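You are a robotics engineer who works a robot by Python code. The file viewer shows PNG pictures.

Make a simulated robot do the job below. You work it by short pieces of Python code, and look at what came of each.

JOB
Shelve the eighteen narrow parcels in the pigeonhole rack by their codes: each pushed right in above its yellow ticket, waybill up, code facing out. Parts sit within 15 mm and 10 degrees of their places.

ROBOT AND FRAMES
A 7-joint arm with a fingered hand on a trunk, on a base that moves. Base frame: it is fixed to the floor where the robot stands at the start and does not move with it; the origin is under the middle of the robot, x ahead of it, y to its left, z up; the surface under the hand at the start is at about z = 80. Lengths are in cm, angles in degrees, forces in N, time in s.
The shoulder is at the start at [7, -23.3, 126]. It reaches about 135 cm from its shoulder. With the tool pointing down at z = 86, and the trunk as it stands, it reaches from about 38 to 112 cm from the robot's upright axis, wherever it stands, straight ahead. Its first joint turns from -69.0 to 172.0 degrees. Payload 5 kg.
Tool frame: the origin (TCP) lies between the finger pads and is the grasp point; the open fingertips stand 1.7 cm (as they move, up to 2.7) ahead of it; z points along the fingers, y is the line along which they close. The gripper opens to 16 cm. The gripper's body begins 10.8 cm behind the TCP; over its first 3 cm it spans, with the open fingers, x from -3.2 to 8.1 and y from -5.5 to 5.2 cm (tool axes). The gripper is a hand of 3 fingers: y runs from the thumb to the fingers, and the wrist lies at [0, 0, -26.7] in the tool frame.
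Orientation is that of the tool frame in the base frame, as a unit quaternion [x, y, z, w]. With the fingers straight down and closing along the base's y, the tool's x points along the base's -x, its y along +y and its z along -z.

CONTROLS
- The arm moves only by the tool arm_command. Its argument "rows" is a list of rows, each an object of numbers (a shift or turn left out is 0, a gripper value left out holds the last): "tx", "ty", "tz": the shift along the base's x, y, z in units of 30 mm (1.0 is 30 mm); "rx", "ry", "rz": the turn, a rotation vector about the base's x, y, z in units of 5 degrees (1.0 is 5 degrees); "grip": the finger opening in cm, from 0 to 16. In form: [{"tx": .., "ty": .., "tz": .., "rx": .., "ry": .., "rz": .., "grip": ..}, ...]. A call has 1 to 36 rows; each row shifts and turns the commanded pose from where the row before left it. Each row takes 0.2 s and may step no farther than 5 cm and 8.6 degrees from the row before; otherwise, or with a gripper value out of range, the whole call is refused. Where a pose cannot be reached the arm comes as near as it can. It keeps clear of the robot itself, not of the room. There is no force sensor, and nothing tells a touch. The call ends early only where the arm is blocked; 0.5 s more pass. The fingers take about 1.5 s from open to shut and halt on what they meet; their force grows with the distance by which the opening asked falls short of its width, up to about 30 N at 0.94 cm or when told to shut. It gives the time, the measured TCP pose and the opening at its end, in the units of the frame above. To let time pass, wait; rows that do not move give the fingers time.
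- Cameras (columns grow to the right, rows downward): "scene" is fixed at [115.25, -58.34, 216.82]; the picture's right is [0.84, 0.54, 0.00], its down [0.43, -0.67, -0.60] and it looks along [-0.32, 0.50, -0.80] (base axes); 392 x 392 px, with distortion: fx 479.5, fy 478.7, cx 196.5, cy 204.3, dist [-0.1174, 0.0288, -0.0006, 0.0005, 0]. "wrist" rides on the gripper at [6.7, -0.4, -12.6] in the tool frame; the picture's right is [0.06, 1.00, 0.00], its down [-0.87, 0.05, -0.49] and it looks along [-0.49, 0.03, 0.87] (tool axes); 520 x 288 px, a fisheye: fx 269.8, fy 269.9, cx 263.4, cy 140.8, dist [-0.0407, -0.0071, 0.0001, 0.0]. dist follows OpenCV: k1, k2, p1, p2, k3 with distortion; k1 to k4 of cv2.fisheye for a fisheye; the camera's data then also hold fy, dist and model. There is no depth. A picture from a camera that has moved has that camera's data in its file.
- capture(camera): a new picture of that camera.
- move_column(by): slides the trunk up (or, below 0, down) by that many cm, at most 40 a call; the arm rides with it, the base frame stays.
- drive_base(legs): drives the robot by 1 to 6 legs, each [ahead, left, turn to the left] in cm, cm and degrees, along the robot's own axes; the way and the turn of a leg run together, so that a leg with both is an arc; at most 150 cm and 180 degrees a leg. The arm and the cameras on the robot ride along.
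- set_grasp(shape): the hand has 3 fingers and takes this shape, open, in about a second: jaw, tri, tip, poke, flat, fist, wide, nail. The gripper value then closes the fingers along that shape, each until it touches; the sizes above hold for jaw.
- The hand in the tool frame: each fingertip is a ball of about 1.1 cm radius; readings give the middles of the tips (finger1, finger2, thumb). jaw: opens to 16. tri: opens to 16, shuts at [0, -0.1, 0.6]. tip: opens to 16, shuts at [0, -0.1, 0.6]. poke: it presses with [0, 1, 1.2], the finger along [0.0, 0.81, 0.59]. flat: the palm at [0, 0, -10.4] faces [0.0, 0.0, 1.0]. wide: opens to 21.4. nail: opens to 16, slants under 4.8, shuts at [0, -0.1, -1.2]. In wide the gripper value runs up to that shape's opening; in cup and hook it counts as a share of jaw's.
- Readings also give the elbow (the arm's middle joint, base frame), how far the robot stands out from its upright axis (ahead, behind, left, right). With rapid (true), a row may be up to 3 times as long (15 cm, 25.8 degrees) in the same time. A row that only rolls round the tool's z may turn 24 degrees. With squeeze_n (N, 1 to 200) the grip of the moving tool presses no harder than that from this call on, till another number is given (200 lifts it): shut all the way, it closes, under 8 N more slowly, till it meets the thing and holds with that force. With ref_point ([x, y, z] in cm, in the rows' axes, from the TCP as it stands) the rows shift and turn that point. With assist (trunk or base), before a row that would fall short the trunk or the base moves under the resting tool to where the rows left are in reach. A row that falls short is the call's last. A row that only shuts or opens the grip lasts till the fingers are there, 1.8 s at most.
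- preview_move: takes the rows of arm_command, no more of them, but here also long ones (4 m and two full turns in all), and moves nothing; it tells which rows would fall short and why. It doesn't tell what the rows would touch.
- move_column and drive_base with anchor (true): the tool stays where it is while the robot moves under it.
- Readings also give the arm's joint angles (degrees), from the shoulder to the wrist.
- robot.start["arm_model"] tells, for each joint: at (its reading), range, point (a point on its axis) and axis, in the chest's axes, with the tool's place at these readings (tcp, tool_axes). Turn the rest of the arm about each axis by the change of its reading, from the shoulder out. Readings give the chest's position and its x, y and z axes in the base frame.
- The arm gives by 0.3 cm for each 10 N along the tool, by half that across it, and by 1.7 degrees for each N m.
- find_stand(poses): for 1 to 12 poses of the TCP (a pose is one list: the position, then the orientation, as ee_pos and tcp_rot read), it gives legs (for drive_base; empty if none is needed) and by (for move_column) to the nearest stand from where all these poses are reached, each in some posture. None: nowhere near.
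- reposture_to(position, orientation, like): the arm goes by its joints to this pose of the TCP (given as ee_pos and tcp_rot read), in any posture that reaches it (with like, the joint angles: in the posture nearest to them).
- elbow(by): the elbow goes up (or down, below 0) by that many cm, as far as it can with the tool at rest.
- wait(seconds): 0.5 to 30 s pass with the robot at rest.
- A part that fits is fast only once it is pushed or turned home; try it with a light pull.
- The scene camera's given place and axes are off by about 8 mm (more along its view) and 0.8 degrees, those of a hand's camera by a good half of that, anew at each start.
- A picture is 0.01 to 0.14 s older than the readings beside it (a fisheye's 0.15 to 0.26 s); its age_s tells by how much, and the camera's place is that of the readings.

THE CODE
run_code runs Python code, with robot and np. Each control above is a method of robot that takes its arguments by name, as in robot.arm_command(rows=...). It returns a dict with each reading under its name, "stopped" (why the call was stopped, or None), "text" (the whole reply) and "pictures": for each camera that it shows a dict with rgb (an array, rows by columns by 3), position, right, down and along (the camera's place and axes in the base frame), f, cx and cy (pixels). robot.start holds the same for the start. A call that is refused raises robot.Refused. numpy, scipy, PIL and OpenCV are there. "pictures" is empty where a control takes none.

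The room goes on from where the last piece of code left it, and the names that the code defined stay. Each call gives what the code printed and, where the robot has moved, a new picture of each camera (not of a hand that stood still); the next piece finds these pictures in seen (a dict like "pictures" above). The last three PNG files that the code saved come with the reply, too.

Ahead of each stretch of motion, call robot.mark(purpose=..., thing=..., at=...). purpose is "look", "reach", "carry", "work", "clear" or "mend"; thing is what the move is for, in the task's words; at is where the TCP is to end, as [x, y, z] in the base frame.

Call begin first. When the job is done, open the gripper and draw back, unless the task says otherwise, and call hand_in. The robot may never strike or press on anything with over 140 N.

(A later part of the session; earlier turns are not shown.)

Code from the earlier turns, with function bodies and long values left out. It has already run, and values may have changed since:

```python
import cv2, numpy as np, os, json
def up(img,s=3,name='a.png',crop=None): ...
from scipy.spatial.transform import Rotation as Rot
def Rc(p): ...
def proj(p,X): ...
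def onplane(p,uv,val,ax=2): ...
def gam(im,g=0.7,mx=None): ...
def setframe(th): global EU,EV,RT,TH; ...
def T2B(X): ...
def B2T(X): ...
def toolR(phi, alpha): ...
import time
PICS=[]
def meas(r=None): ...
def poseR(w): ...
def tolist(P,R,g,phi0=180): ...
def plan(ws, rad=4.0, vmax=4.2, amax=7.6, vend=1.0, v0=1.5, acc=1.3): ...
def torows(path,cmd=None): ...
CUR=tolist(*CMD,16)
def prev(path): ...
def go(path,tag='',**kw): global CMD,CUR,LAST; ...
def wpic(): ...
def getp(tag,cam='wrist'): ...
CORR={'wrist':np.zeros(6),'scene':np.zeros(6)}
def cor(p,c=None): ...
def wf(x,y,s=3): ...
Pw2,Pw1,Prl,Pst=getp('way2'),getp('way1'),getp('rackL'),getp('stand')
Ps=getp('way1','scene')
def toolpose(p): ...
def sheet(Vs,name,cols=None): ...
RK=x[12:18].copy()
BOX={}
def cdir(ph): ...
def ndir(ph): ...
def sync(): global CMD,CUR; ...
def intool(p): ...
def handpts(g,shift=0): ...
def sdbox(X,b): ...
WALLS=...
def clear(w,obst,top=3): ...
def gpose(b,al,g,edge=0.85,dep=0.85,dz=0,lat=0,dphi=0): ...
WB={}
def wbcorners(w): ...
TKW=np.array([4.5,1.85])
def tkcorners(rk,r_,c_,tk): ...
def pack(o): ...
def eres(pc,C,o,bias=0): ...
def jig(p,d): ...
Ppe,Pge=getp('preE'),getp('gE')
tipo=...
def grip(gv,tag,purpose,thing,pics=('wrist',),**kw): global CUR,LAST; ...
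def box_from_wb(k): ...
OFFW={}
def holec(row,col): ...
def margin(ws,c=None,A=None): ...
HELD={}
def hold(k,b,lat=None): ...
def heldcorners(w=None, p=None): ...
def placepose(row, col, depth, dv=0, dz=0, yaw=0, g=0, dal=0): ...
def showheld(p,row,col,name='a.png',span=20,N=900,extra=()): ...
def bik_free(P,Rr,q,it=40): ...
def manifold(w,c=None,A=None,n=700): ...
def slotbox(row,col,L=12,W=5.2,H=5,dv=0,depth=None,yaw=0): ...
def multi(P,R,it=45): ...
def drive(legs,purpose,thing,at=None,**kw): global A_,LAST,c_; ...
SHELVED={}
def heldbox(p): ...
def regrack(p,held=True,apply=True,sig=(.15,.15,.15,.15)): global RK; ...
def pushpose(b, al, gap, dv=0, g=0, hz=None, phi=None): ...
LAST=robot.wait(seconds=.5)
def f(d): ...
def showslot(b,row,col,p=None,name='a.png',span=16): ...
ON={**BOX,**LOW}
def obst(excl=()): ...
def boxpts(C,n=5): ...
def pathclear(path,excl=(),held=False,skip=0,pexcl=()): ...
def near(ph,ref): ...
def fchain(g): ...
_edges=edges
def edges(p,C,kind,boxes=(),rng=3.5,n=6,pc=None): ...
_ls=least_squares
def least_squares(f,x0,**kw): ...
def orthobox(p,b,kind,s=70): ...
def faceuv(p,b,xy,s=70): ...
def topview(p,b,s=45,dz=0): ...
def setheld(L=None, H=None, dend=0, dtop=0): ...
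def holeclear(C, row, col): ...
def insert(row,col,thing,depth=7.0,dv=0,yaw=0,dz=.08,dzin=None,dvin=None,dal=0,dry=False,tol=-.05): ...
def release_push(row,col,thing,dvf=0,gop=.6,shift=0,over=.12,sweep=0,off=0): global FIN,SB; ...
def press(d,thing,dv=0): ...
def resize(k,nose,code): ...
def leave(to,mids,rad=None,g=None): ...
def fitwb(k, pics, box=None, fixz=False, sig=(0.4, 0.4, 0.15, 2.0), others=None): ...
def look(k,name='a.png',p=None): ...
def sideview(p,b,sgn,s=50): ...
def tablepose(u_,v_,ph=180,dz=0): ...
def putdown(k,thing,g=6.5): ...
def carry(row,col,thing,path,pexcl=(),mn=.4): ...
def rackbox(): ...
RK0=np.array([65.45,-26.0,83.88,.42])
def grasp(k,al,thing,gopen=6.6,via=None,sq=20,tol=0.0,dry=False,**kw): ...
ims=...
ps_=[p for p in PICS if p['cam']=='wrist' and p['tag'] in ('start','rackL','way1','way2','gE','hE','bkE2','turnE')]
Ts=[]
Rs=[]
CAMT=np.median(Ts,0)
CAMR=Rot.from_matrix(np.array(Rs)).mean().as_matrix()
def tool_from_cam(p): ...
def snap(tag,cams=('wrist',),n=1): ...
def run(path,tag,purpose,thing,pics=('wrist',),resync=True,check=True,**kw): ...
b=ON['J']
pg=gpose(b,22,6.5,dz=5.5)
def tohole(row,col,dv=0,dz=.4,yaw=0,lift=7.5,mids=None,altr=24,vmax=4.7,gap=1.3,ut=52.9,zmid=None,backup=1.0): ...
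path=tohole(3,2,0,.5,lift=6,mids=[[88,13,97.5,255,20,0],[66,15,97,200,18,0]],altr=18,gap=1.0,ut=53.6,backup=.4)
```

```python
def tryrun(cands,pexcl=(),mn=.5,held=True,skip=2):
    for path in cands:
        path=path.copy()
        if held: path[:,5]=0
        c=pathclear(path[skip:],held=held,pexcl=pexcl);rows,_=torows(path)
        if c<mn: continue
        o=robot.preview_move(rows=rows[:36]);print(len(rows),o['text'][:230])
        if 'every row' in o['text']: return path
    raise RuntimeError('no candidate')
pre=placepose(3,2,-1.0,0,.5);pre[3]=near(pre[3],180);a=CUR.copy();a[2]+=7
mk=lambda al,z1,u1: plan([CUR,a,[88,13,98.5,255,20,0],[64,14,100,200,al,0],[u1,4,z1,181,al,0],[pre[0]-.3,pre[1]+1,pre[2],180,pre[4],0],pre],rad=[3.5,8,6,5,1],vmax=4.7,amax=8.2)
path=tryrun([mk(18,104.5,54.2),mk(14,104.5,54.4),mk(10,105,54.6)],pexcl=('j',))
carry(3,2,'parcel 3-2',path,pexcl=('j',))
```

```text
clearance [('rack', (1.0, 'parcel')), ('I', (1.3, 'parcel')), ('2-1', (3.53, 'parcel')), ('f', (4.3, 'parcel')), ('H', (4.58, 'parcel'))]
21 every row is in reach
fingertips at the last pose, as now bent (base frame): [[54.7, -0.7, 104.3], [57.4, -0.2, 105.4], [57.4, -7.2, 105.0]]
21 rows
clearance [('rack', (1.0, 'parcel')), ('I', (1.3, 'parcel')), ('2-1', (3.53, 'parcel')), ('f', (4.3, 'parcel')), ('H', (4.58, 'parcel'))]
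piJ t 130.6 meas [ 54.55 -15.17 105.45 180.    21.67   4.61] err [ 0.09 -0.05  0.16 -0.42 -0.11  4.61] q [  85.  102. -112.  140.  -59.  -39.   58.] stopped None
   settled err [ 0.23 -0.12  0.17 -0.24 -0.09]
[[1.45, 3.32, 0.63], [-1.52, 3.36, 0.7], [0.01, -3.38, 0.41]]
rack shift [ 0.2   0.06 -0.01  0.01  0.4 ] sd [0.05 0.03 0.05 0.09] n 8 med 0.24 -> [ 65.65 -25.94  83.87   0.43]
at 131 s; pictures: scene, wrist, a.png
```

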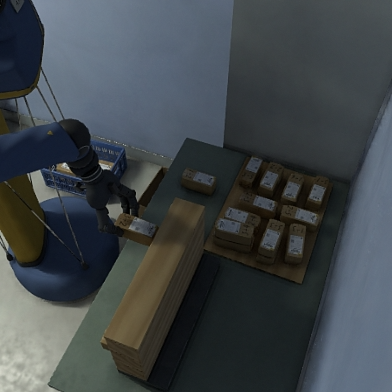

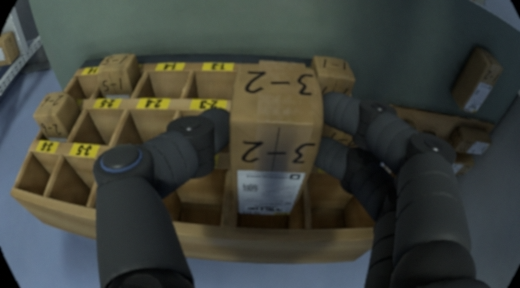

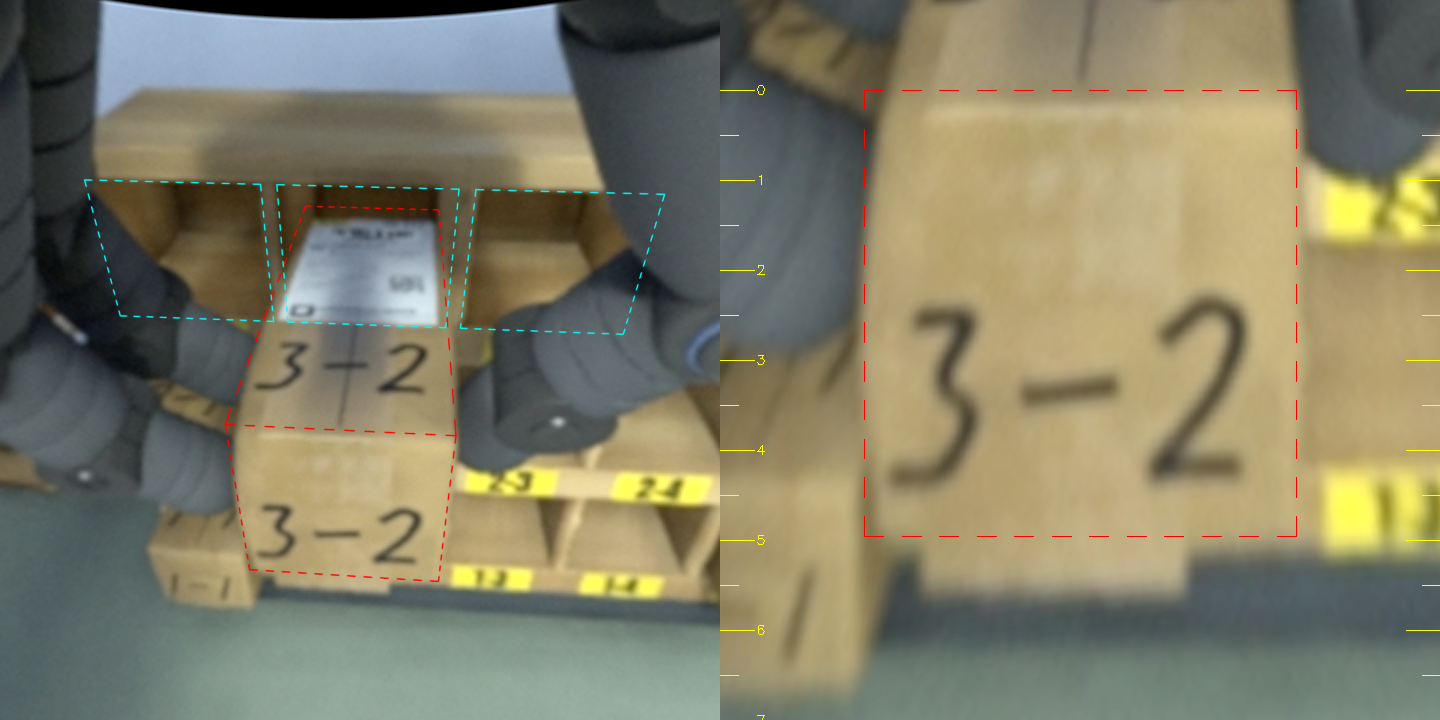

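```python
def inhand(k=None,apply=True):
    k=k or HELD['k'];ph_,pi_=getp('h'+k),wpic();w0=WB[k].copy();w=w0.copy();pc=cor(ph_)
    for it in range(3):
        o=pack(_edges(ph_,wbcorners(w),'wb',rng=6 if it==0 else 3,n=8))
        s=_ls(lambda d: np.r_[eres(pc,wbcorners(w0+d),o,.35)/.6,d/[.25,.25,.15,2,.12,.05]],w-w0,loss='soft_l1');w=w0+s.x
    d=w-w0;print('at grip: waybill along/lat/z/yaw',np.r_[d[:2]@cdir(w[3])[:2],d[:2]@ndir(w[3])[:2],d[2],d[3]],'size',w[4:],'edges',np.bincount(o[0],minlength=4))
    P,R=toolpose(ph_);Ct=(wbcorners(w)-P)@R;P2,R2=toolpose(pi_);pc=cor(pi_);R0=toolR(180,HELD['al'])
    def cw(x):
        Y=B2T(Ct@R0.T)@Rot.from_euler('yz',x[:2],degrees=True).as_matrix().T+x[2:5];return P2+(T2B(Y)@R0)@R2.T
    x=np.zeros(5)
    for it in range(3):
        o=pack(_edges(pi_,cw(x),'wb',rng=6 if it==0 else 3,n=8))
        x=_ls(lambda x: np.r_[eres(pc,cw(x),o,.35)/.6,x/[3,2,.05,.1,.05]],x,loss='soft_l1').x
    print('since grip: nose-down, yaw, dx,dy,dz',x,'edges',np.bincount(o[0],minlength=4))
    Y=B2T(((cw(x)-P2)@R2)@R0.T);e=Y[[2,3]].mean(0)-Y[[0,1]].mean(0);yaw=np.degrees(np.arctan2(e[1],e[0]));m=Y.mean(0);lat0=m[1]-m[0]*np.tan(np.radians(yaw))
    print('in hand: yaw',round(yaw,2),'lat at TCP',round(lat0,2),'waybill centre',m,'model top',round(HELD['dz']+HELD['H'],2),'model centre',round(HELD['ax']+OFFW.get(k,2.1),2))
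    if apply:
        HELD['pitch']=x[0];HELD['dphi']=yaw;HELD['lat']=-(lat0+HELD['ax']*np.tan(np.radians(yaw)))
        HELD['dz']+=d[2]+x[4];HELD['ax']+=-d[:2]@cdir(w[3])[:2]+x[2]
inhand()
p=wpic();hb=heldbox(p);hb[3:5]-=.4
sheet([showheld(getp('hJ'),0,0,None,span=22,N=720),showheld(p,3,2,None,span=22,N=720)],'a.png')
```

```text
at grip: waybill along/lat/z/yaw [ 0.06  0.05 -0.15  0.04] size [7.05 4.23] edges [8 8 5 8]
since grip: nose-down, yaw, dx,dy,dz [1.6  0.04 0.01 0.01 0.03] edges [7 8 8 8]
in hand: yaw -0.12 lat at TCP -0.03 waybill centre [ 6.08 -0.05  0.76] model top 1.04 model centre 6.11
at 131 s; pictures: a.png
```

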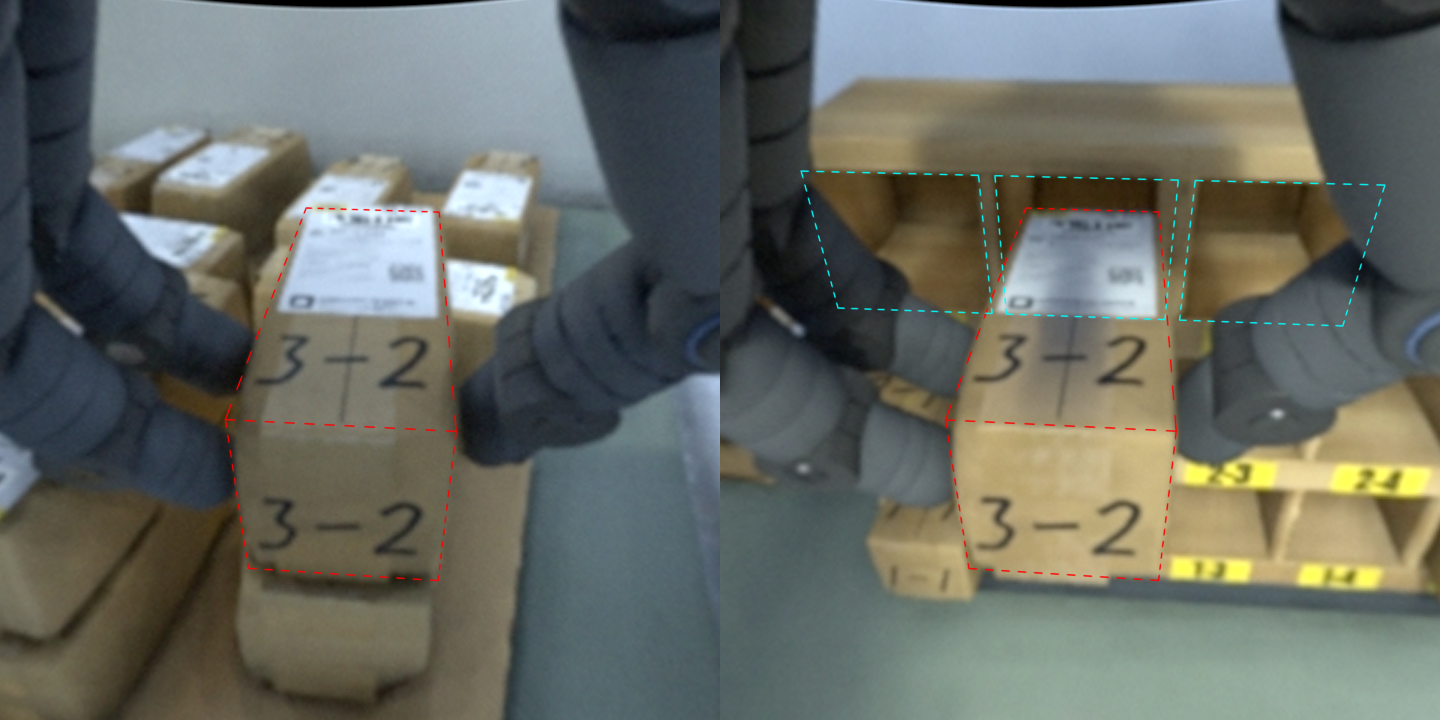

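```python
RK[0]-=.08;rackbox();setheld(L=11.9,H=4.95,dend=.1)
insert(3,2,'parcel 3-2',dv=.25,depth=6.75)
release_push(3,2,'parcel 3-2',dvf=.4,over=.15)
```

```text
hole gaps L,R,floor,ceil [0.7  1.21 0.08 0.53]
clearance [('rack', (0.41, 'front')), ('2-1', (4.67, 'parcel'))]
open [(0.41, 'rack', 'front'), (1.77, 'rack', 'thumb'), (3.16, 'rack', 'rear'), (5.85, '2-1', 'rear')]
inJ t 132.2 meas [ 62.18 -14.64 105.15 180.65  23.22   4.61] err [-0.19  0.07  0.15  0.1  -0.15  4.61] q [  85.   98. -110.  133.  -57.  -36.   54.] stopped None
   settled err [-0.16 -0.07  0.17  0.16 -0.17]
back (0.2, 'own', 'thumb') push (3.36, 'rack', 'front')
relJ t 135.3 meas [ 56.62 -18.63 103.31 180.63  23.21   5.41] err [-0.12  0.03 -0.01  0.08 -0.17  0.02] q [  84.  106. -114.  136.  -50.  -38.   46.] stopped None
   settled err [-0.07 -0.12  0.05  0.01 -0.18]
puJ t 136.5 meas [ 59.16 -18.4  103.25 180.6   23.2    5.41] err [-0.29  0.02 -0.07  0.06 -0.18  0.02] q [  84.  104. -113.  134.  -51.  -37.   46.] stopped None
   settled err [-0.16 -0.08 -0.12  0.15 -0.35]
short by 0.16
at 137 s; pictures: scene, wrist, a.png
```

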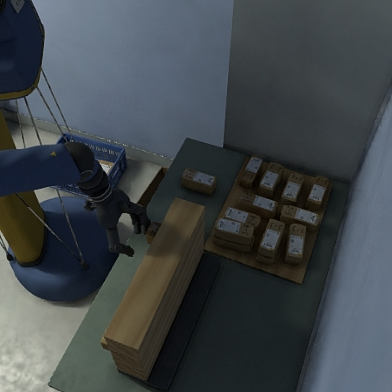

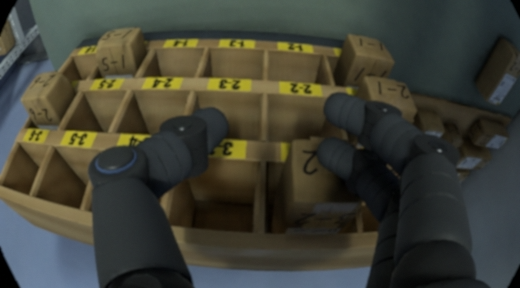

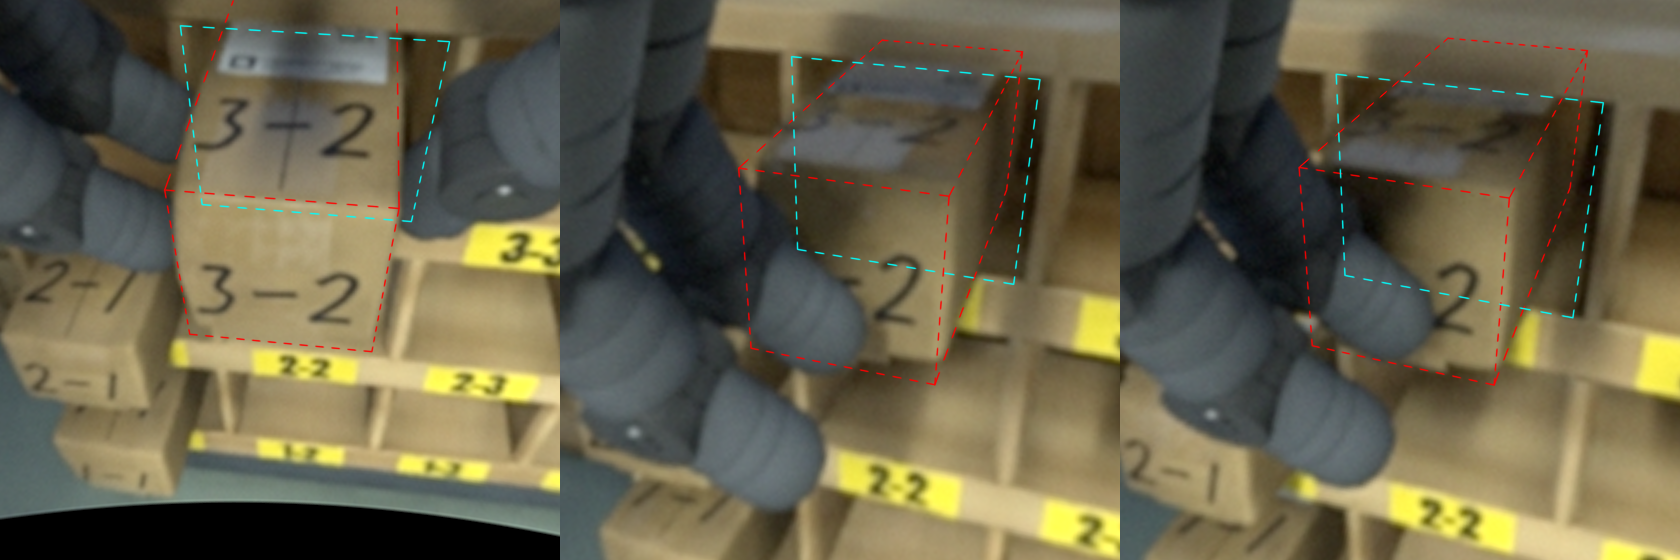

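```python
e=press(.3,'parcel 3-2');print(LAST['fingertips'])
```

```text
puJ t 137.1 meas [ 59.19 -18.48 103.38 180.97  22.98   5.43] err [-0.56 -0.07  0.06  0.42 -0.4   0.04] q [  84.  104. -112.  134.  -51.  -36.   46.] stopped None
   settled err [-0.36 -0.09  0.03  0.42 -0.41]
short by 0.36 yaw give 0.42
[[1.51, 3.65, 0.52], [-1.46, 3.76, 0.64], [0.06, -3.86, 0.53]]
at 137 s; pictures: scene, wrist
```

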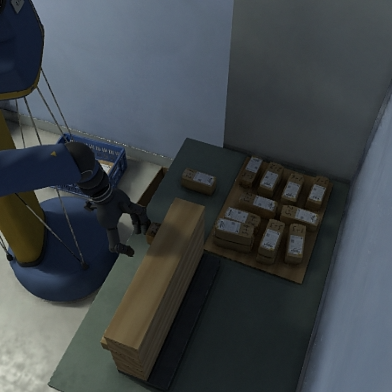

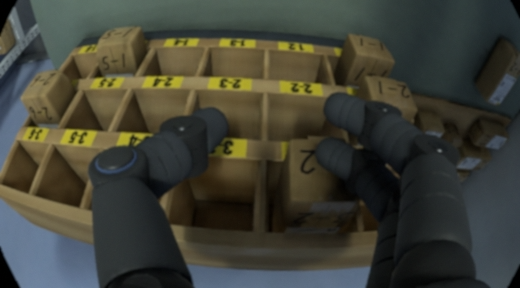

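```python
RK[:4]=RK0;rackbox();SHELVED['3-2']=slotbox(3,2,11.9,4.85,5.0,.3)
for t in ('preF','preB'): 
    sv=(WB['I'].copy(),ON['I'].copy());fitwb('I',[getp(t)],sig=(.4,.4,.15,2));print(ON['I'])
sheet([topview(getp('preF'),ON['I']),topview(getp('preJ'),ON['I']),topview(getp('preJ'),ON['H']),topview(getp('wayF'),ON['H']),topview(getp('wayF'),ON['G'])],'a.png')
b=ON['I'];b[2]=near(b[2],90);b[4]=5.0
for al in (20,26,32):
    pg=gpose(b,al,6.3,dz=5);g=gpose(b,al,6.3)
    path=leave(pg,[[56,6,104,175,14,6],[72,14,100,150,10,6.3],[pg[0]-3,pg[1],96,pg[3]+6,al-4,6.3]],rad=[1.5,6,8,3])
    full=np.vstack([path,(pg+g)/2,g]);print(al,clear(g,obst(('I',)),2),margin([pg,g])[0]);prev(full)
```

```text
waybill I shift [ 0.32 -0.06 -0.05  0.67] sd [0.06 0.07 0.07 0.58] n 35 med 0.5
[94.05  7.12 88.73 12.    5.25 85.   89.17]
waybill I shift [-0.3   0.16 -0.12 -0.34] sd [0.06 0.24 0.14 1.04] n 25 med 0.22
[93.77  7.28 88.39 12.    5.25 85.   89.05]
20 [(0.15, 'j', 'rear'), (1.2, 'G', 'thumb')] [5.16 6.11]
22 rows: every row is in reach
fingertips at the last pose, as now bent (base frame): [[92.9, 31.9, 87.2], [93.4, 29.1, 88.2], [85.7, 29.2, 87.8]]
26 [(-0.05, 'j', 'rear'), (1.09, 'G', 'thumb')] [2.07 2.6 ]
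22 rows: every row is in reach
fingertips at the last pose, as now bent (base frame): [[92.9, 31.9, 86.9], [93.4, 29.3, 88.2], [85.6, 29.3, 87.7]]
32 [(-0.19, 'j', 'rear'), (0.92, 'i', 'rear')] [1.17 6.5 ]
22 rows: every row is in reach
fingertips at the last pose, as now bent (base frame): [[92.9, 31.9, 86.6], [93.4, 29.4, 88.2], [85.7, 29.4, 87.5]]
at 137 s; pictures: scene, wrist, a.png
```

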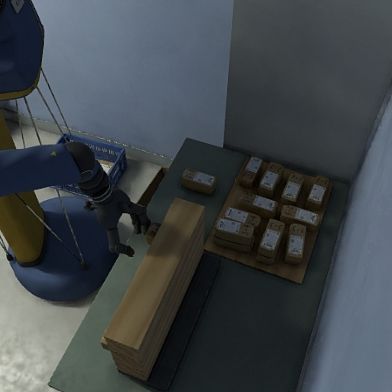

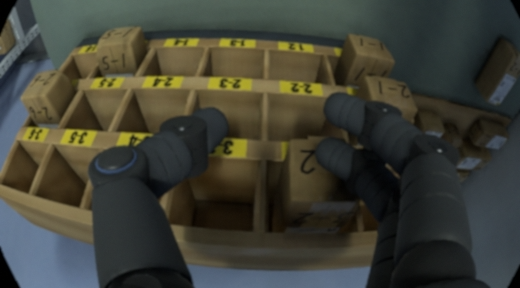

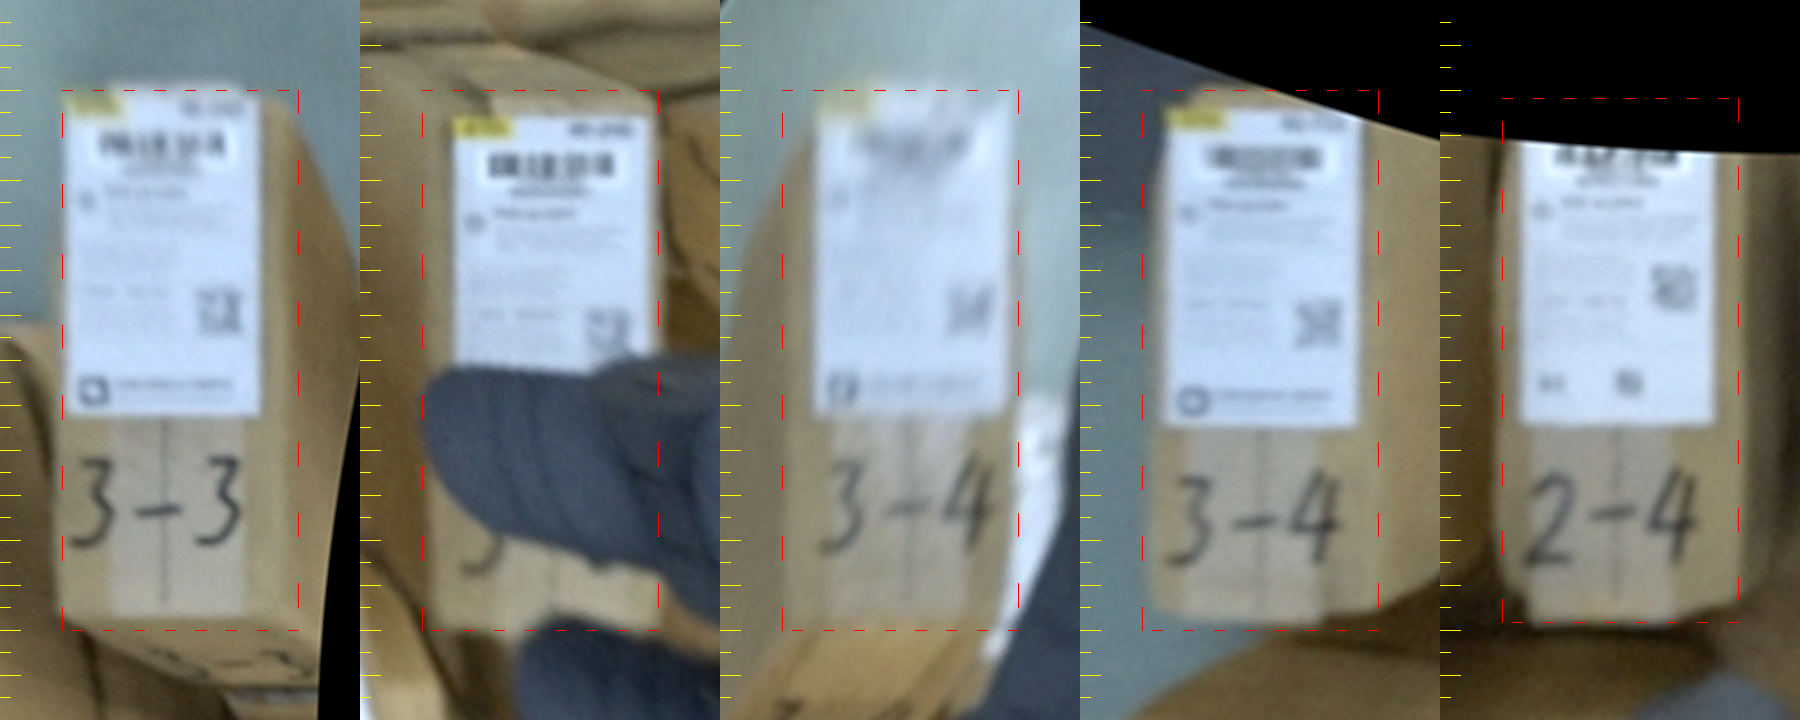

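```python
from scipy.sparse import lil_matrix
WBSZ=np.array([7.05,4.25])
def BA2(views,W,tips=(),iters=2):
    global RK,TKW,WBSZ
    keys=sorted(W);nv=len(views);J0=np.zeros((nv,6));bias=np.array([.35,.4,.15])
    for it in range(iters):
        O=[]
        for vi,(p,ks,bx,tk) in enumerate(views):
            pc=jig(cor(p),J0[vi])
            for k in ks:
                o=_edges(p,wbcorners(np.r_[W[k][:4],WBSZ]),'wb',[b for kk,b in bx.items() if kk!=k[0]],rng=(6 if it==0 else 3) if p['cam']=='wrist' else 1.5,pc=pc)
                if len(o)>=6:O.append((vi,k,pack(o)))
            if tk:
                for r_ in (1,2,3):
                    for c2_ in range(1,7):
                        o=_edges(p,tkcorners(RK,r_,c2_,TKW),'tk',list(bx.values()),n=3,rng=4 if it==0 else 2.5,pc=pc)
                        if len(o)>=8:O.append((vi,(r_,c2_),pack(o)))
        NG=25
        def f(x):
            J=x[NG:NG+6*nv].reshape(-1,6);Wb=x[NG+6*nv:].reshape(-1,4)
            pcs=[jig(cor(v[0],x[:6] if v[0]['cam']=='wrist' else x[6:12]),J[i]) for i,v in enumerate(views)]
            out=[x[:6]/.6,x[6:12]/.8,(x[20:23]-[.3,.3,.1])/.2,(J/[.08,.08,.08,.12,.12,.12]).ravel()]
            for vi,k,o in O:
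                r_=eres(pcs[vi],wbcorners(np.r_[Wb[keys.index(k)],x[23:25]]),o,x[20 if views[vi][0]['cam']=='wrist' else 22]) if isinstance(k,str) else eres(pcs[vi],tkcorners(x[12:18],*k,x[18:20]),o,x[21])
                r_=r_/.7;out.append(np.sign(r_)*np.sqrt(2*(np.sqrt(1+r_*r_)-1)+1e-12))
            for p,t,uv in tips:
                P,R=tool_from_cam(p);out.append((proj(cor(p,x[:6]),P+R@t)[0]-uv)/1.5)
            return np.concatenate(out)
        x=np.r_[CORR['wrist'],CORR['scene'],RK,TKW,bias,WBSZ,J0.ravel(),np.concatenate([W[k][:4] for k in keys])]
        m=len(f(x));S=lil_matrix((m,len(x)),dtype=int);S[:,:NG]=1;i=15
        for j in range(6*nv): S[i+j,NG+j]=1
        i+=6*nv
        for vi,k,o in O:
            n=len(o[0]);S[i:i+n,NG+6*vi:NG+6*vi+6]=1
            if isinstance(k,str): j=NG+6*nv+4*keys.index(k);S[i:i+n,j:j+4]=1
            i+=n
        from scipy.optimize._numdiff import approx_derivative
        for _ in range(7):
            r_=f(x);Jm=approx_derivative(f,x,method='2-point',abs_step=1e-4,sparsity=S).toarray();Hs=Jm.T@Jm+1e-3*np.eye(len(x));x=x-np.linalg.solve(Hs,Jm.T@r_)*.9
        sd=np.sqrt(np.diag(np.linalg.inv(Hs)))
        CORR['wrist']=x[:6].copy();CORR['scene']=x[6:12].copy();RK=x[12:18].copy();TKW=x[18:20].copy();bias=x[20:23];WBSZ=x[23:25].copy();J0=x[NG:NG+6*nv].reshape(-1,6)
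        for k,w in zip(keys,x[NG+6*nv:].reshape(-1,4)): W[k]=np.r_[w,WBSZ]
        print('wrist',x[:6],sd[:6],'rack',x[12:20],'bias',bias,'size',WBSZ,'med',np.median(np.abs(f(x))).round(2),m)
    for v,j in zip(views,J0): print(v[0]['tag'],B2T(j[:3]),j[3:])
    for k in keys: print(k,W[k][:4])
    return W
W0_={'A':[78.8,37.15,84.95,-93.3],'B':[86.15,31.4,91.2,84.8],'C':[95.14,34.54,89.2,-94.5],'C2':[95.1,34.9,89.05,-98.3],'D':[103.74,36.29,89.7,-92.9],'E':[87.5,20.61,90.7,176.9],'F':[102.4,21.05,90.15,180.8],'G':[80.25,12.45,85.95,-.6],'H':[79.9,4.47,90.15,6.3],'I':[93.75,5.1,89.15,88.2],'J':[101.1,12.25,91.2,-78.9]}
W0_={k:np.array(v+[7.05,4.25]) for k,v in W0_.items()}
full={k:np.r_[W0_[k][:2]+2.1*cdir(W0_[k][3])[:2],W0_[k][3],12,5.1,80.9,W0_[k][2]] for k in 'ABCDEFGHIJ'}
def pres(gone):
    d={k:v.copy() for k,v in full.items()}
    for k in gone: d[k][6]=85.6
    return d
hbx=lambda t:{'h':np.r_[tolist(*toolpose(getp(t)),0)[:2]+[4.2,0],180,13,5.8,getp(t)['ee'][2]-4.5,getp(t)['ee'][2]+1.6],**SHELVED}
V2=[(Pst,list('ABCDEFGHIJ'),full,False),(Prl,[],{},True),(Pw1,list('EGH'),full,True),(Pw2,list('ABCDEFGHIJ'),full,False),(Ppe,list('AEGHF'),full,False),(Pge,list('AG'),full,False),(Ps,list('ABCDEFGHIJ'),full,False),
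(getp('preD'),list('DCB'),pres('E'),False),(getp('preB'),['B','A','G','C2','I'],pres('ED'),False),(getp('preC'),['C2','A','F'],pres('EDB'),False),(getp('hC'),['C2','A'],pres('EDB'),False),(getp('wayF'),list('FAGHJ'),pres('EDBC'),False),(getp('preF'),list('FIJ'),pres('EDBC'),False),(getp('preJ'),list('JIHA'),pres('EDBCF'),False),(getp('hJ'),list('JIH'),pres('EDBCF'),False)]
V2+=[(getp(t),[],hbx(t),True) for t in ('piE','piC','piJ','inC')]+[(getp(t),[],dict(SHELVED),True) for t in ('outE','puJ')]
oldC=CORR['wrist'].copy();t0=time.time();Wn=BA2(V2,W0_,tipo);print(time.time()-t0)
```

```text
wrist [-0.68  0.16 -0.89 -0.06  0.06 -0.22] [0.04 0.04 0.06 0.05 0.07 0.05] rack [ 65.44 -26.02  83.94   0.33   7.31   8.02   4.32   1.81] bias [0.4  0.42 0.22] size [6.96 4.19] med 0.22 2306
wrist [-0.69  0.15 -0.89 -0.06  0.04 -0.22] [0.04 0.04 0.06 0.05 0.07 0.05] rack [ 65.44 -26.01  83.93   0.33   7.31   8.02   4.32   1.81] bias [0.4  0.42 0.21] size [6.97 4.19] med 0.21 2281
stand [-0.02  0.08  0.  ] [-0.11 -0.02 -0.06]
rackL [ 0.14 -0.05 -0.  ] [ 0.04  0.01 -0.09]
way1 [0.09 0.07 0.01] [-0.02  0.07 -0.15]
way2 [-0.06  0.    0.08] [-0.04 -0.06  0.  ]
preE [ 0.14  0.04 -0.02] [ 0.04 -0.   -0.04]
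gE [ 0.06 -0.02 -0.07] [ 0.03 -0.   -0.  ]
way1 [-0.    0.01 -0.  ] [-0.    0.01 -0.  ]
preD [ 0.09  0.09 -0.1 ] [-0.01  0.08  0.07]
preB [-0.03 -0.13  0.04] [ 0.06  0.   -0.09]
preC [-0.12 -0.15 -0.  ] [ 0.03 -0.11 -0.11]
hC [-0.   -0.02  0.07] [-0.1  -0.02  0.01]
wayF [-0.03  0.01  0.03] [-0.01 -0.04  0.01]
preF [-0.16  0.04  0.03] [-0.08 -0.02 -0.  ]
preJ [ 0.08 -0.06 -0.07] [0.01 0.01 0.09]
hJ [0.03 0.04 0.06] [-0.08 -0.    0.02]
piE [ 0.06 -0.03  0.01] [-0.04  0.03  0.03]
piC [-0.07 -0.05 -0.  ] [ 0.03 -0.02  0.12]
piJ [-0.07 -0.05 -0.01] [ 0.05 -0.07  0.1 ]
inC [-0.11  0.12  0.01] [ 0.03 -0.08  0.05]
outE [ 0.03  0.01 -0.02] [ 0.02 -0.04  0.01]
puJ [-0.07  0.04 -0.04] [-0.04 -0.04  0.03]
A [ 78.87  37.2   85.05 -93.49]
B [86.25 31.63 91.33 84.82]
C [ 95.22  34.6   89.27 -94.64]
C2 [ 94.85  34.57  89.22 -98.1 ]
D [103.85  36.35  89.74 -93.1 ]
E [ 87.48  20.68  90.81 176.8 ]
F [102.25  21.1   90.32 180.65]
G [80.19 12.52 86.11 -0.71]
H [79.86  4.58 90.3   6.1 ]
I [93.69  5.2  89.32 88.5 ]
J [101.13  12.17  91.32 -79.12]
8.54645323753357
at 137 s; pictures: none, as the robot has not moved
```

```python
RK0=RK[:4].copy();rackbox()
for k in WB: WB[k][4:]=WBSZ
for k in 'AGHI':
    WB[k]=Wn[k].copy();box_from_wb(k)
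for k,z in (('H',85.35),('I',85.1)): ON[k][5]=z;ON[k.lower()][6]=z
resize('I',-.1,-.2);resize('H',0,-.25);ON['I'][4]=5.1;ON['H'][4]=5.1
SH0={'2-6':(2,6,12.0,5.26,4.75,.1),'1-5':(1,5,11.9,5.3,4.05,0),'2-1':(2,1,12.05,4.85,4.15,.35),'1-1':(1,1,11.9,4.85,4.5,.35),'3-2':(3,2,11.9,4.85,5.0,.3)}
def reslot():
    for k,v in SH0.items(): SHELVED[k]=slotbox(*v)
reslot()
def fakehold(b,al,**kw):
    w=gpose(b,al,0,**kw);d=np.array([b[0],b[1],b[5]])-w[:3];HELD.clear()
    HELD.update(k='x',al=al,ax=-d@cdir(w[3]),lat=0.,dz=d[2],L=b[3],W=b[4],H=b[6]-b[5],pitch=0.,dphi=0.)
from scipy.optimize import minimize
def relclear(row,col,depth,dv,yaw,dz,dal,gop=.4):
    w=placepose(row,col,depth,dv,dz,yaw,HELD['W']+gop,dal);H_,lab=handpts(w[5]);X=w[:3]+H_[:,:3]@(RT.T@poseR(w)).T
    c={k:float((sdbox(X,b)-H_[:,3]).min()) for k,b in {**SHELVED,'rack':WALLS['rack']}.items()}
    return c,holeclear(heldcorners(w),row,col)
def optrel(row,col,extra=.5,want=.3,maxdz=.6,wall=.15,maxyaw=7,verbose=True):
    depth=HELD['L']/2+extra
    def cost(x):
        c,h=relclear(row,col,depth,*x)
        pen=sum(max(0,(want if k!='rack' else .25)-v)**2 for k,v in c.items())*30+(np.maximum(0,[wall,wall,.03,wall+.1]-h)**2).sum()*100
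        return pen+.05*x[0]**2+.004*x[1]**2+.5*x[2]**2+.01*x[3]**2
    best=min((minimize(cost,x0,method='Powell',bounds=[(-1,1),(-maxyaw,maxyaw),(0.05,maxdz),(-5,0.5)],options=dict(xtol=.02,ftol=.01)) for x0 in ([0,0,.2,0],[.4,-4,.4,-2],[-.4,4,.4,-2])),key=lambda s:s.fun)
    x=best.x;c,h=relclear(row,col,depth,*x)
    if verbose: print(f'{row}-{col} depth {depth:.2f} dv,yaw,dz,dal',x,'clear',{k:round(v,2) for k,v in c.items() if v<1},'gaps',h)
    return dict(depth=depth,dv=x[0],yaw=x[1],dz=x[2],dal=x[3])
for al,dep in ((20,.85),(26,.85),(26,.7)):
    fakehold(ON['I'],al,dep=dep);optrel(3,3)
```

```text
3-3 depth 6.35 dv,yaw,dz,dal [-0.67  4.07  0.42 -0.64] clear {'3-2': 0.29, 'rack': 0.82} gaps [1.02 0.14 0.35 1.38]
3-3 depth 6.35 dv,yaw,dz,dal [-0.65  5.6   0.32 -0.8 ] clear {'3-2': 0.28} gaps [0.83 0.15 0.23 1.47]
3-3 depth 6.35 dv,yaw,dz,dal [-0.66  3.42  0.38 -0.8 ] clear {'3-2': 0.29, 'rack': 0.89} gaps [1.08 0.15 0.29 1.42]
at 137 s; pictures: none, as the robot has not moved
```

```python
b=ON['I'];b[2]=near(b[2],90);pg=gpose(b,22,6.3,dz=5.2)
path=leave(pg,[[56,6,104,175,14,6],[72,14,100,150,10,6.3],[pg[0]-3,pg[1],96,pg[3]+6,18,6.3]],rad=[1.5,6,8,3])
if pathclear(path[1:])>.3:
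    run(path,'preI','reach','parcel 3-3',pics=('scene','wrist'));fitwb('I',[wpic()],sig=(.4,.4,.1,2));look('I');up(gam(wpic()['rgb'][::-1,::-1]),3,'w.png')
```

```text
clearance [('3-2', (0.96, 'front')), ('I', (2.56, 'rear')), ('H', (3.58, 'thumb')), ('rack', (6.01, 'front')), ('2-1', (6.44, 'front'))]
preI t 141.8 meas [93.7  11.12 93.55 88.58 21.8   6.23] err [-0.15  0.05 -0.12  0.08 -0.2  -0.07] q [  85.   32. -120.   55.  -78.    3.  146.] stopped None
   settled err [-0.35 -0.02 -0.08  0.07 -0.26]
waybill I shift [-0.11 -0.04 -0.13  0.15] sd [0.01 0.08 0.07 0.43] n 36 med 0.21
at 142 s; pictures: scene, wrist, a.png, w.png
```

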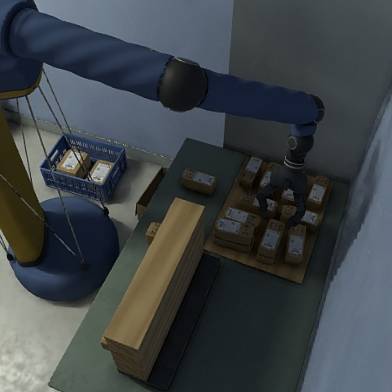

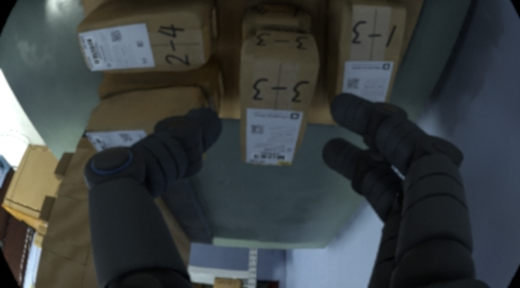

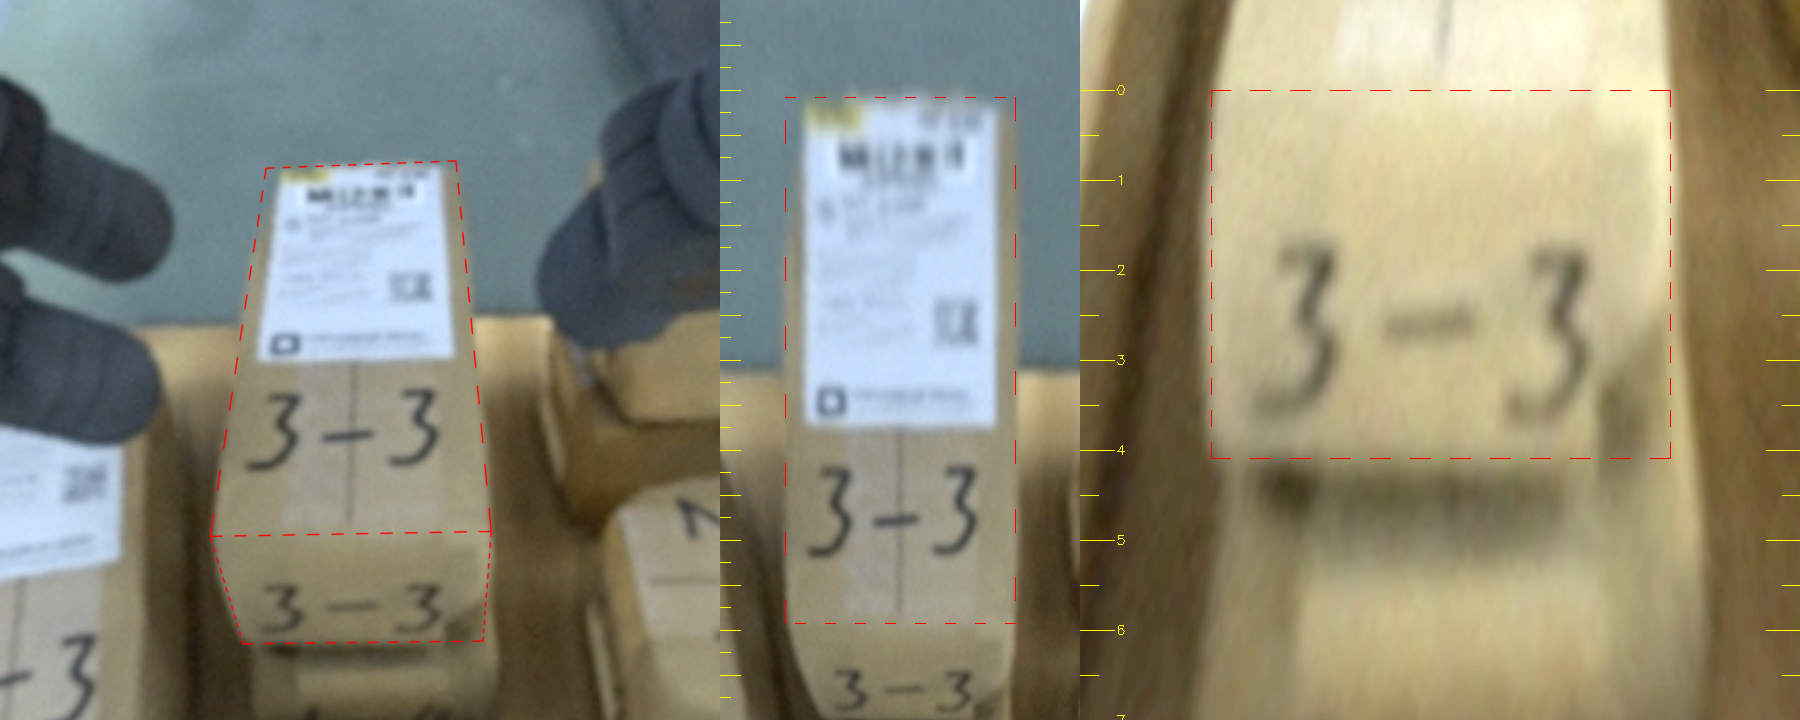

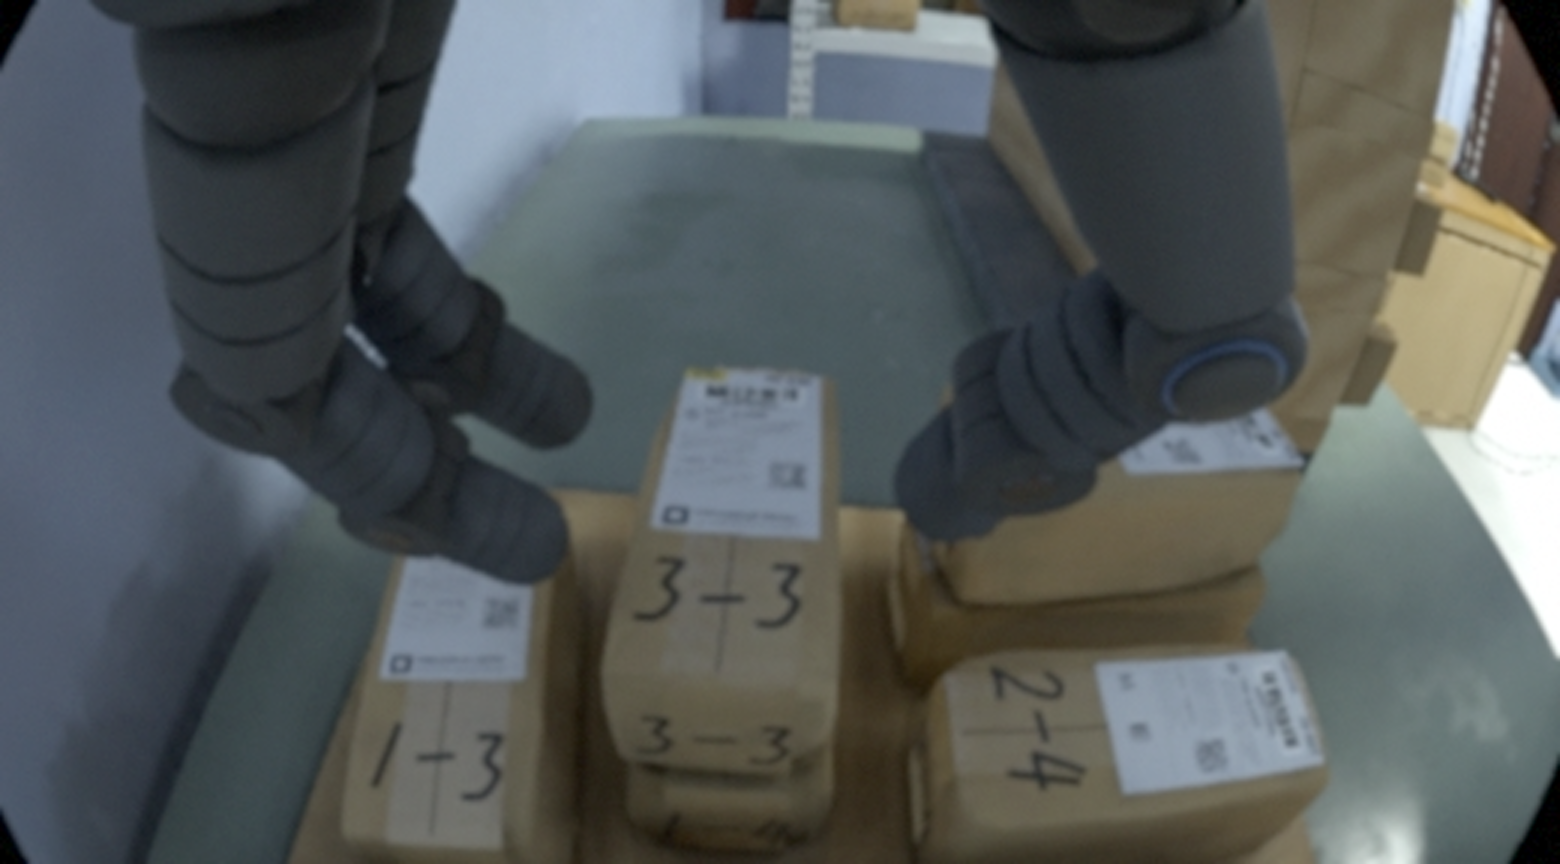

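```python
def newwb(k,p,left,right,z,code_near=True,L=11.9,W=5.1,fit=True,zs=.15):
    # left,right: clicked corners (flipped 3x picture) of the waybill's edge that lies toward the code
    a,b=B2T(onplane(cor(p),[wf(*left),wf(*right)],z));n=(b-a)/np.linalg.norm(b-a);c=np.array([n[1],-n[0],0])
    ph=np.degrees(np.arctan2(c[1],c[0]));m=(a+b)/2-c*WBSZ[0]/2;print(k,'width',np.linalg.norm(b-a).round(2),'phi',round(ph,1))
    WB[k]=np.r_[m[:2],z,ph,WBSZ];ON[k][:]=[*(m[:2]+2.1*c[:2]),ph,L,W,80.9,z];BOX[k]=ON[k]
    if fit: fitwb(k,[p],sig=(.5,.5,zs,4))
    print(ON[k])
newwb('j',wpic(),(380,679),(525,679),86.35)
ON['I'][4]=5.2;ON['I'][5]=85.0
grasp('I',22,'parcel 3-3',gopen=6.3,dep=.8)
pre=placepose(3,3,-1.0,-.2,.6,2);pre[3]=near(pre[3],180);a=CUR.copy();a[2]+=7.5;a[4]-=3
mk=lambda al,z1,u1: plan([CUR,a,[84,15,98,120,14,0],[62,14,99,172,al,0],[u1,4,z1,181,al,0],[u1-3,-10,z1+.3,180,al+2,0],[pre[0]-2.8,pre[1]+1,pre[2],180,pre[4],0],pre],rad=[3.5,8,6,5,5,1.5],vmax=4.7,amax=8.2)
path=tryrun([mk(18,104,53.4),mk(12,104,53.4),mk(6,104,53.4)],pexcl=('i',))
carry(3,3,'parcel 3-3',path,pexcl=('i',));inhand()
```

```text
j width 4.14 phi 98.9
waybill j shift [ 0.07 -0.1  -0.12 -0.43] sd [0.09 0.09 0.15 0.96] n 19 med 0.19
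[101.24  10.45  98.43  11.9    5.1   80.9   86.23]
clearance [('j', (0.03, 'rear')), ('I', (0.55, 'rear')), ('H', (3.12, 'thumb'))]
hI t 145.0 meas [93.96 11.11 88.46 88.54 21.86  4.95] err [ 0.24  0.07  0.08 -0.11 -0.14  4.95] q [  81.   30. -120.   50.  -75.    2.  145.] stopped None
   settled err [ 0.04 -0.16  0.04 -0.03 -0.03]
[[1.54, 3.5, 0.61], [-1.51, 3.5, 0.57], [0.02, -3.65, 0.37]]
{'k': 'I', 'al': np.float64(21.97329739445982), 'ax': np.float64(3.6744416163895326), 'lat': 0.0, 'dz': np.float64(-3.4266237459558795), 'L': np.float64(11.7), 'W': 5.0, 'H': np.float64(4.190139566372778), 'pitch': 0.0, 'dphi': 0.0} lat before 0.04194379243928242
clearance [('3-2', (0.48, 'parcel')), ('rack', (0.91, 'parcel')), ('H', (2.48, 'parcel')), ('2-1', (3.13, 'parcel')), ('j', (3.58, 'parcel'))]
clearance [('3-2', (0.47, 'parcel')), ('rack', (0.91, 'parcel')), ('2-1', (2.3, 'parcel')), ('H', (2.48, 'parcel')), ('j', (3.58, 'parcel'))]
clearance [('3-2', (0.46, 'parcel')), ('rack', (0.91, 'parcel')), ('2-1', (1.83, 'parcel')), ('H', (2.47, 'parcel')), ('j', (3.58, 'parcel'))]
Traceback (most recent call last):
  File "code78", line 14, in <module>
    path=tryrun([mk(18,104,53.4),mk(12,104,53.4),mk(6,104,53.4)],pexcl=('i',))
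  File "code70", line 10, in tryrun
    raise RuntimeError('no candidate')
RuntimeError: no candidate
at 145 s; pictures: scene, wrist
```

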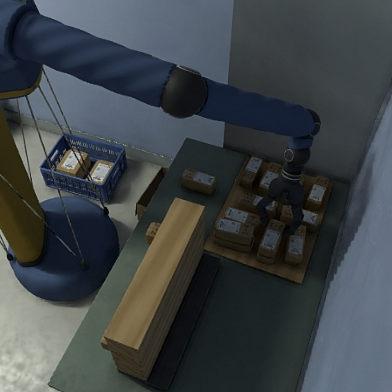

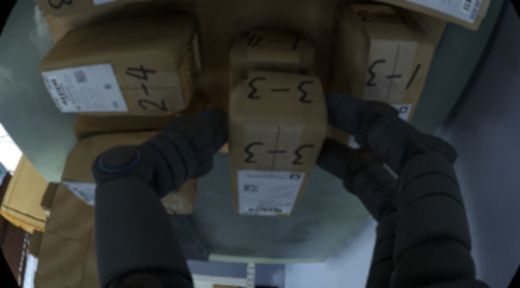

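```python
mk=lambda al,z1,u1: plan([CUR,a,[84,15,98,120,14,0],[61,14,99,172,al,0],[u1,4,z1-1,181,al,0],[u1,-12,z1,180,al+2,0],[u1+.3,pre[1]-.3,pre[2],181,pre[4]-2,0],pre],rad=[3.5,8,6,5,3,1.5],vmax=4.7,amax=8.2)
path=tryrun([mk(16,104,50.8),mk(10,104,50.8),mk(4,104,50.8)],pexcl=('i',),mn=.8)
carry(3,3,'parcel 3-3',path,pexcl=('i',));inhand()
```

```text
clearance [('rack', (0.91, 'parcel')), ('3-2', (1.37, 'parcel')), ('H', (2.47, 'parcel')), ('2-1', (2.71, 'parcel')), ('G', (3.62, 'parcel'))]
24 every row is in reach
fingertips at the last pose, as now bent (base frame): [[56.6, -8.0, 103.9], [59.3, -7.3, 105.0], [59.6, -14.6, 104.6]]
24 rows
clearance [('rack', (0.91, 'parcel')), ('3-2', (1.37, 'parcel')), ('H', (2.47, 'parcel')), ('2-1', (2.71, 'parcel')), ('G', (3.62, 'parcel'))]
piI t 151.0 meas [ 55.1  -22.78 104.91 182.26  22.2    4.97] err [ 0.19  0.21 -0.08 -0.08  0.22  4.97] q [  88.  113. -114.  136.  -52.  -33.   38.] stopped None
   settled err [ 0.18  0.12 -0.1  -0.04  0.21]
[[1.54, 3.5, 0.61], [-1.51, 3.5, 0.57], [0.02, -3.65, 0.37]]
rack shift [ 0.05  0.13 -0.11 -0.04  0.35] sd [0.06 0.04 0.06 0.12] n 5 med 0.26 -> [ 65.49 -25.88  83.82   0.3 ]
at grip: waybill along/lat/z/yaw [-0.3  -0.04  0.14 -0.42] size [6.94 4.19] edges [8 8 7 8]
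since grip: nose-down, yaw, dx,dy,dz [ 0.16 -0.1   0.    0.03 -0.01] edges [6 8 7 8]
in hand: yaw -0.49 lat at TCP 0.07 waybill centre [6.03 0.02 0.88] model top 0.76 model centre 5.72
at 151 s; pictures: scene, wrist, a.png
```

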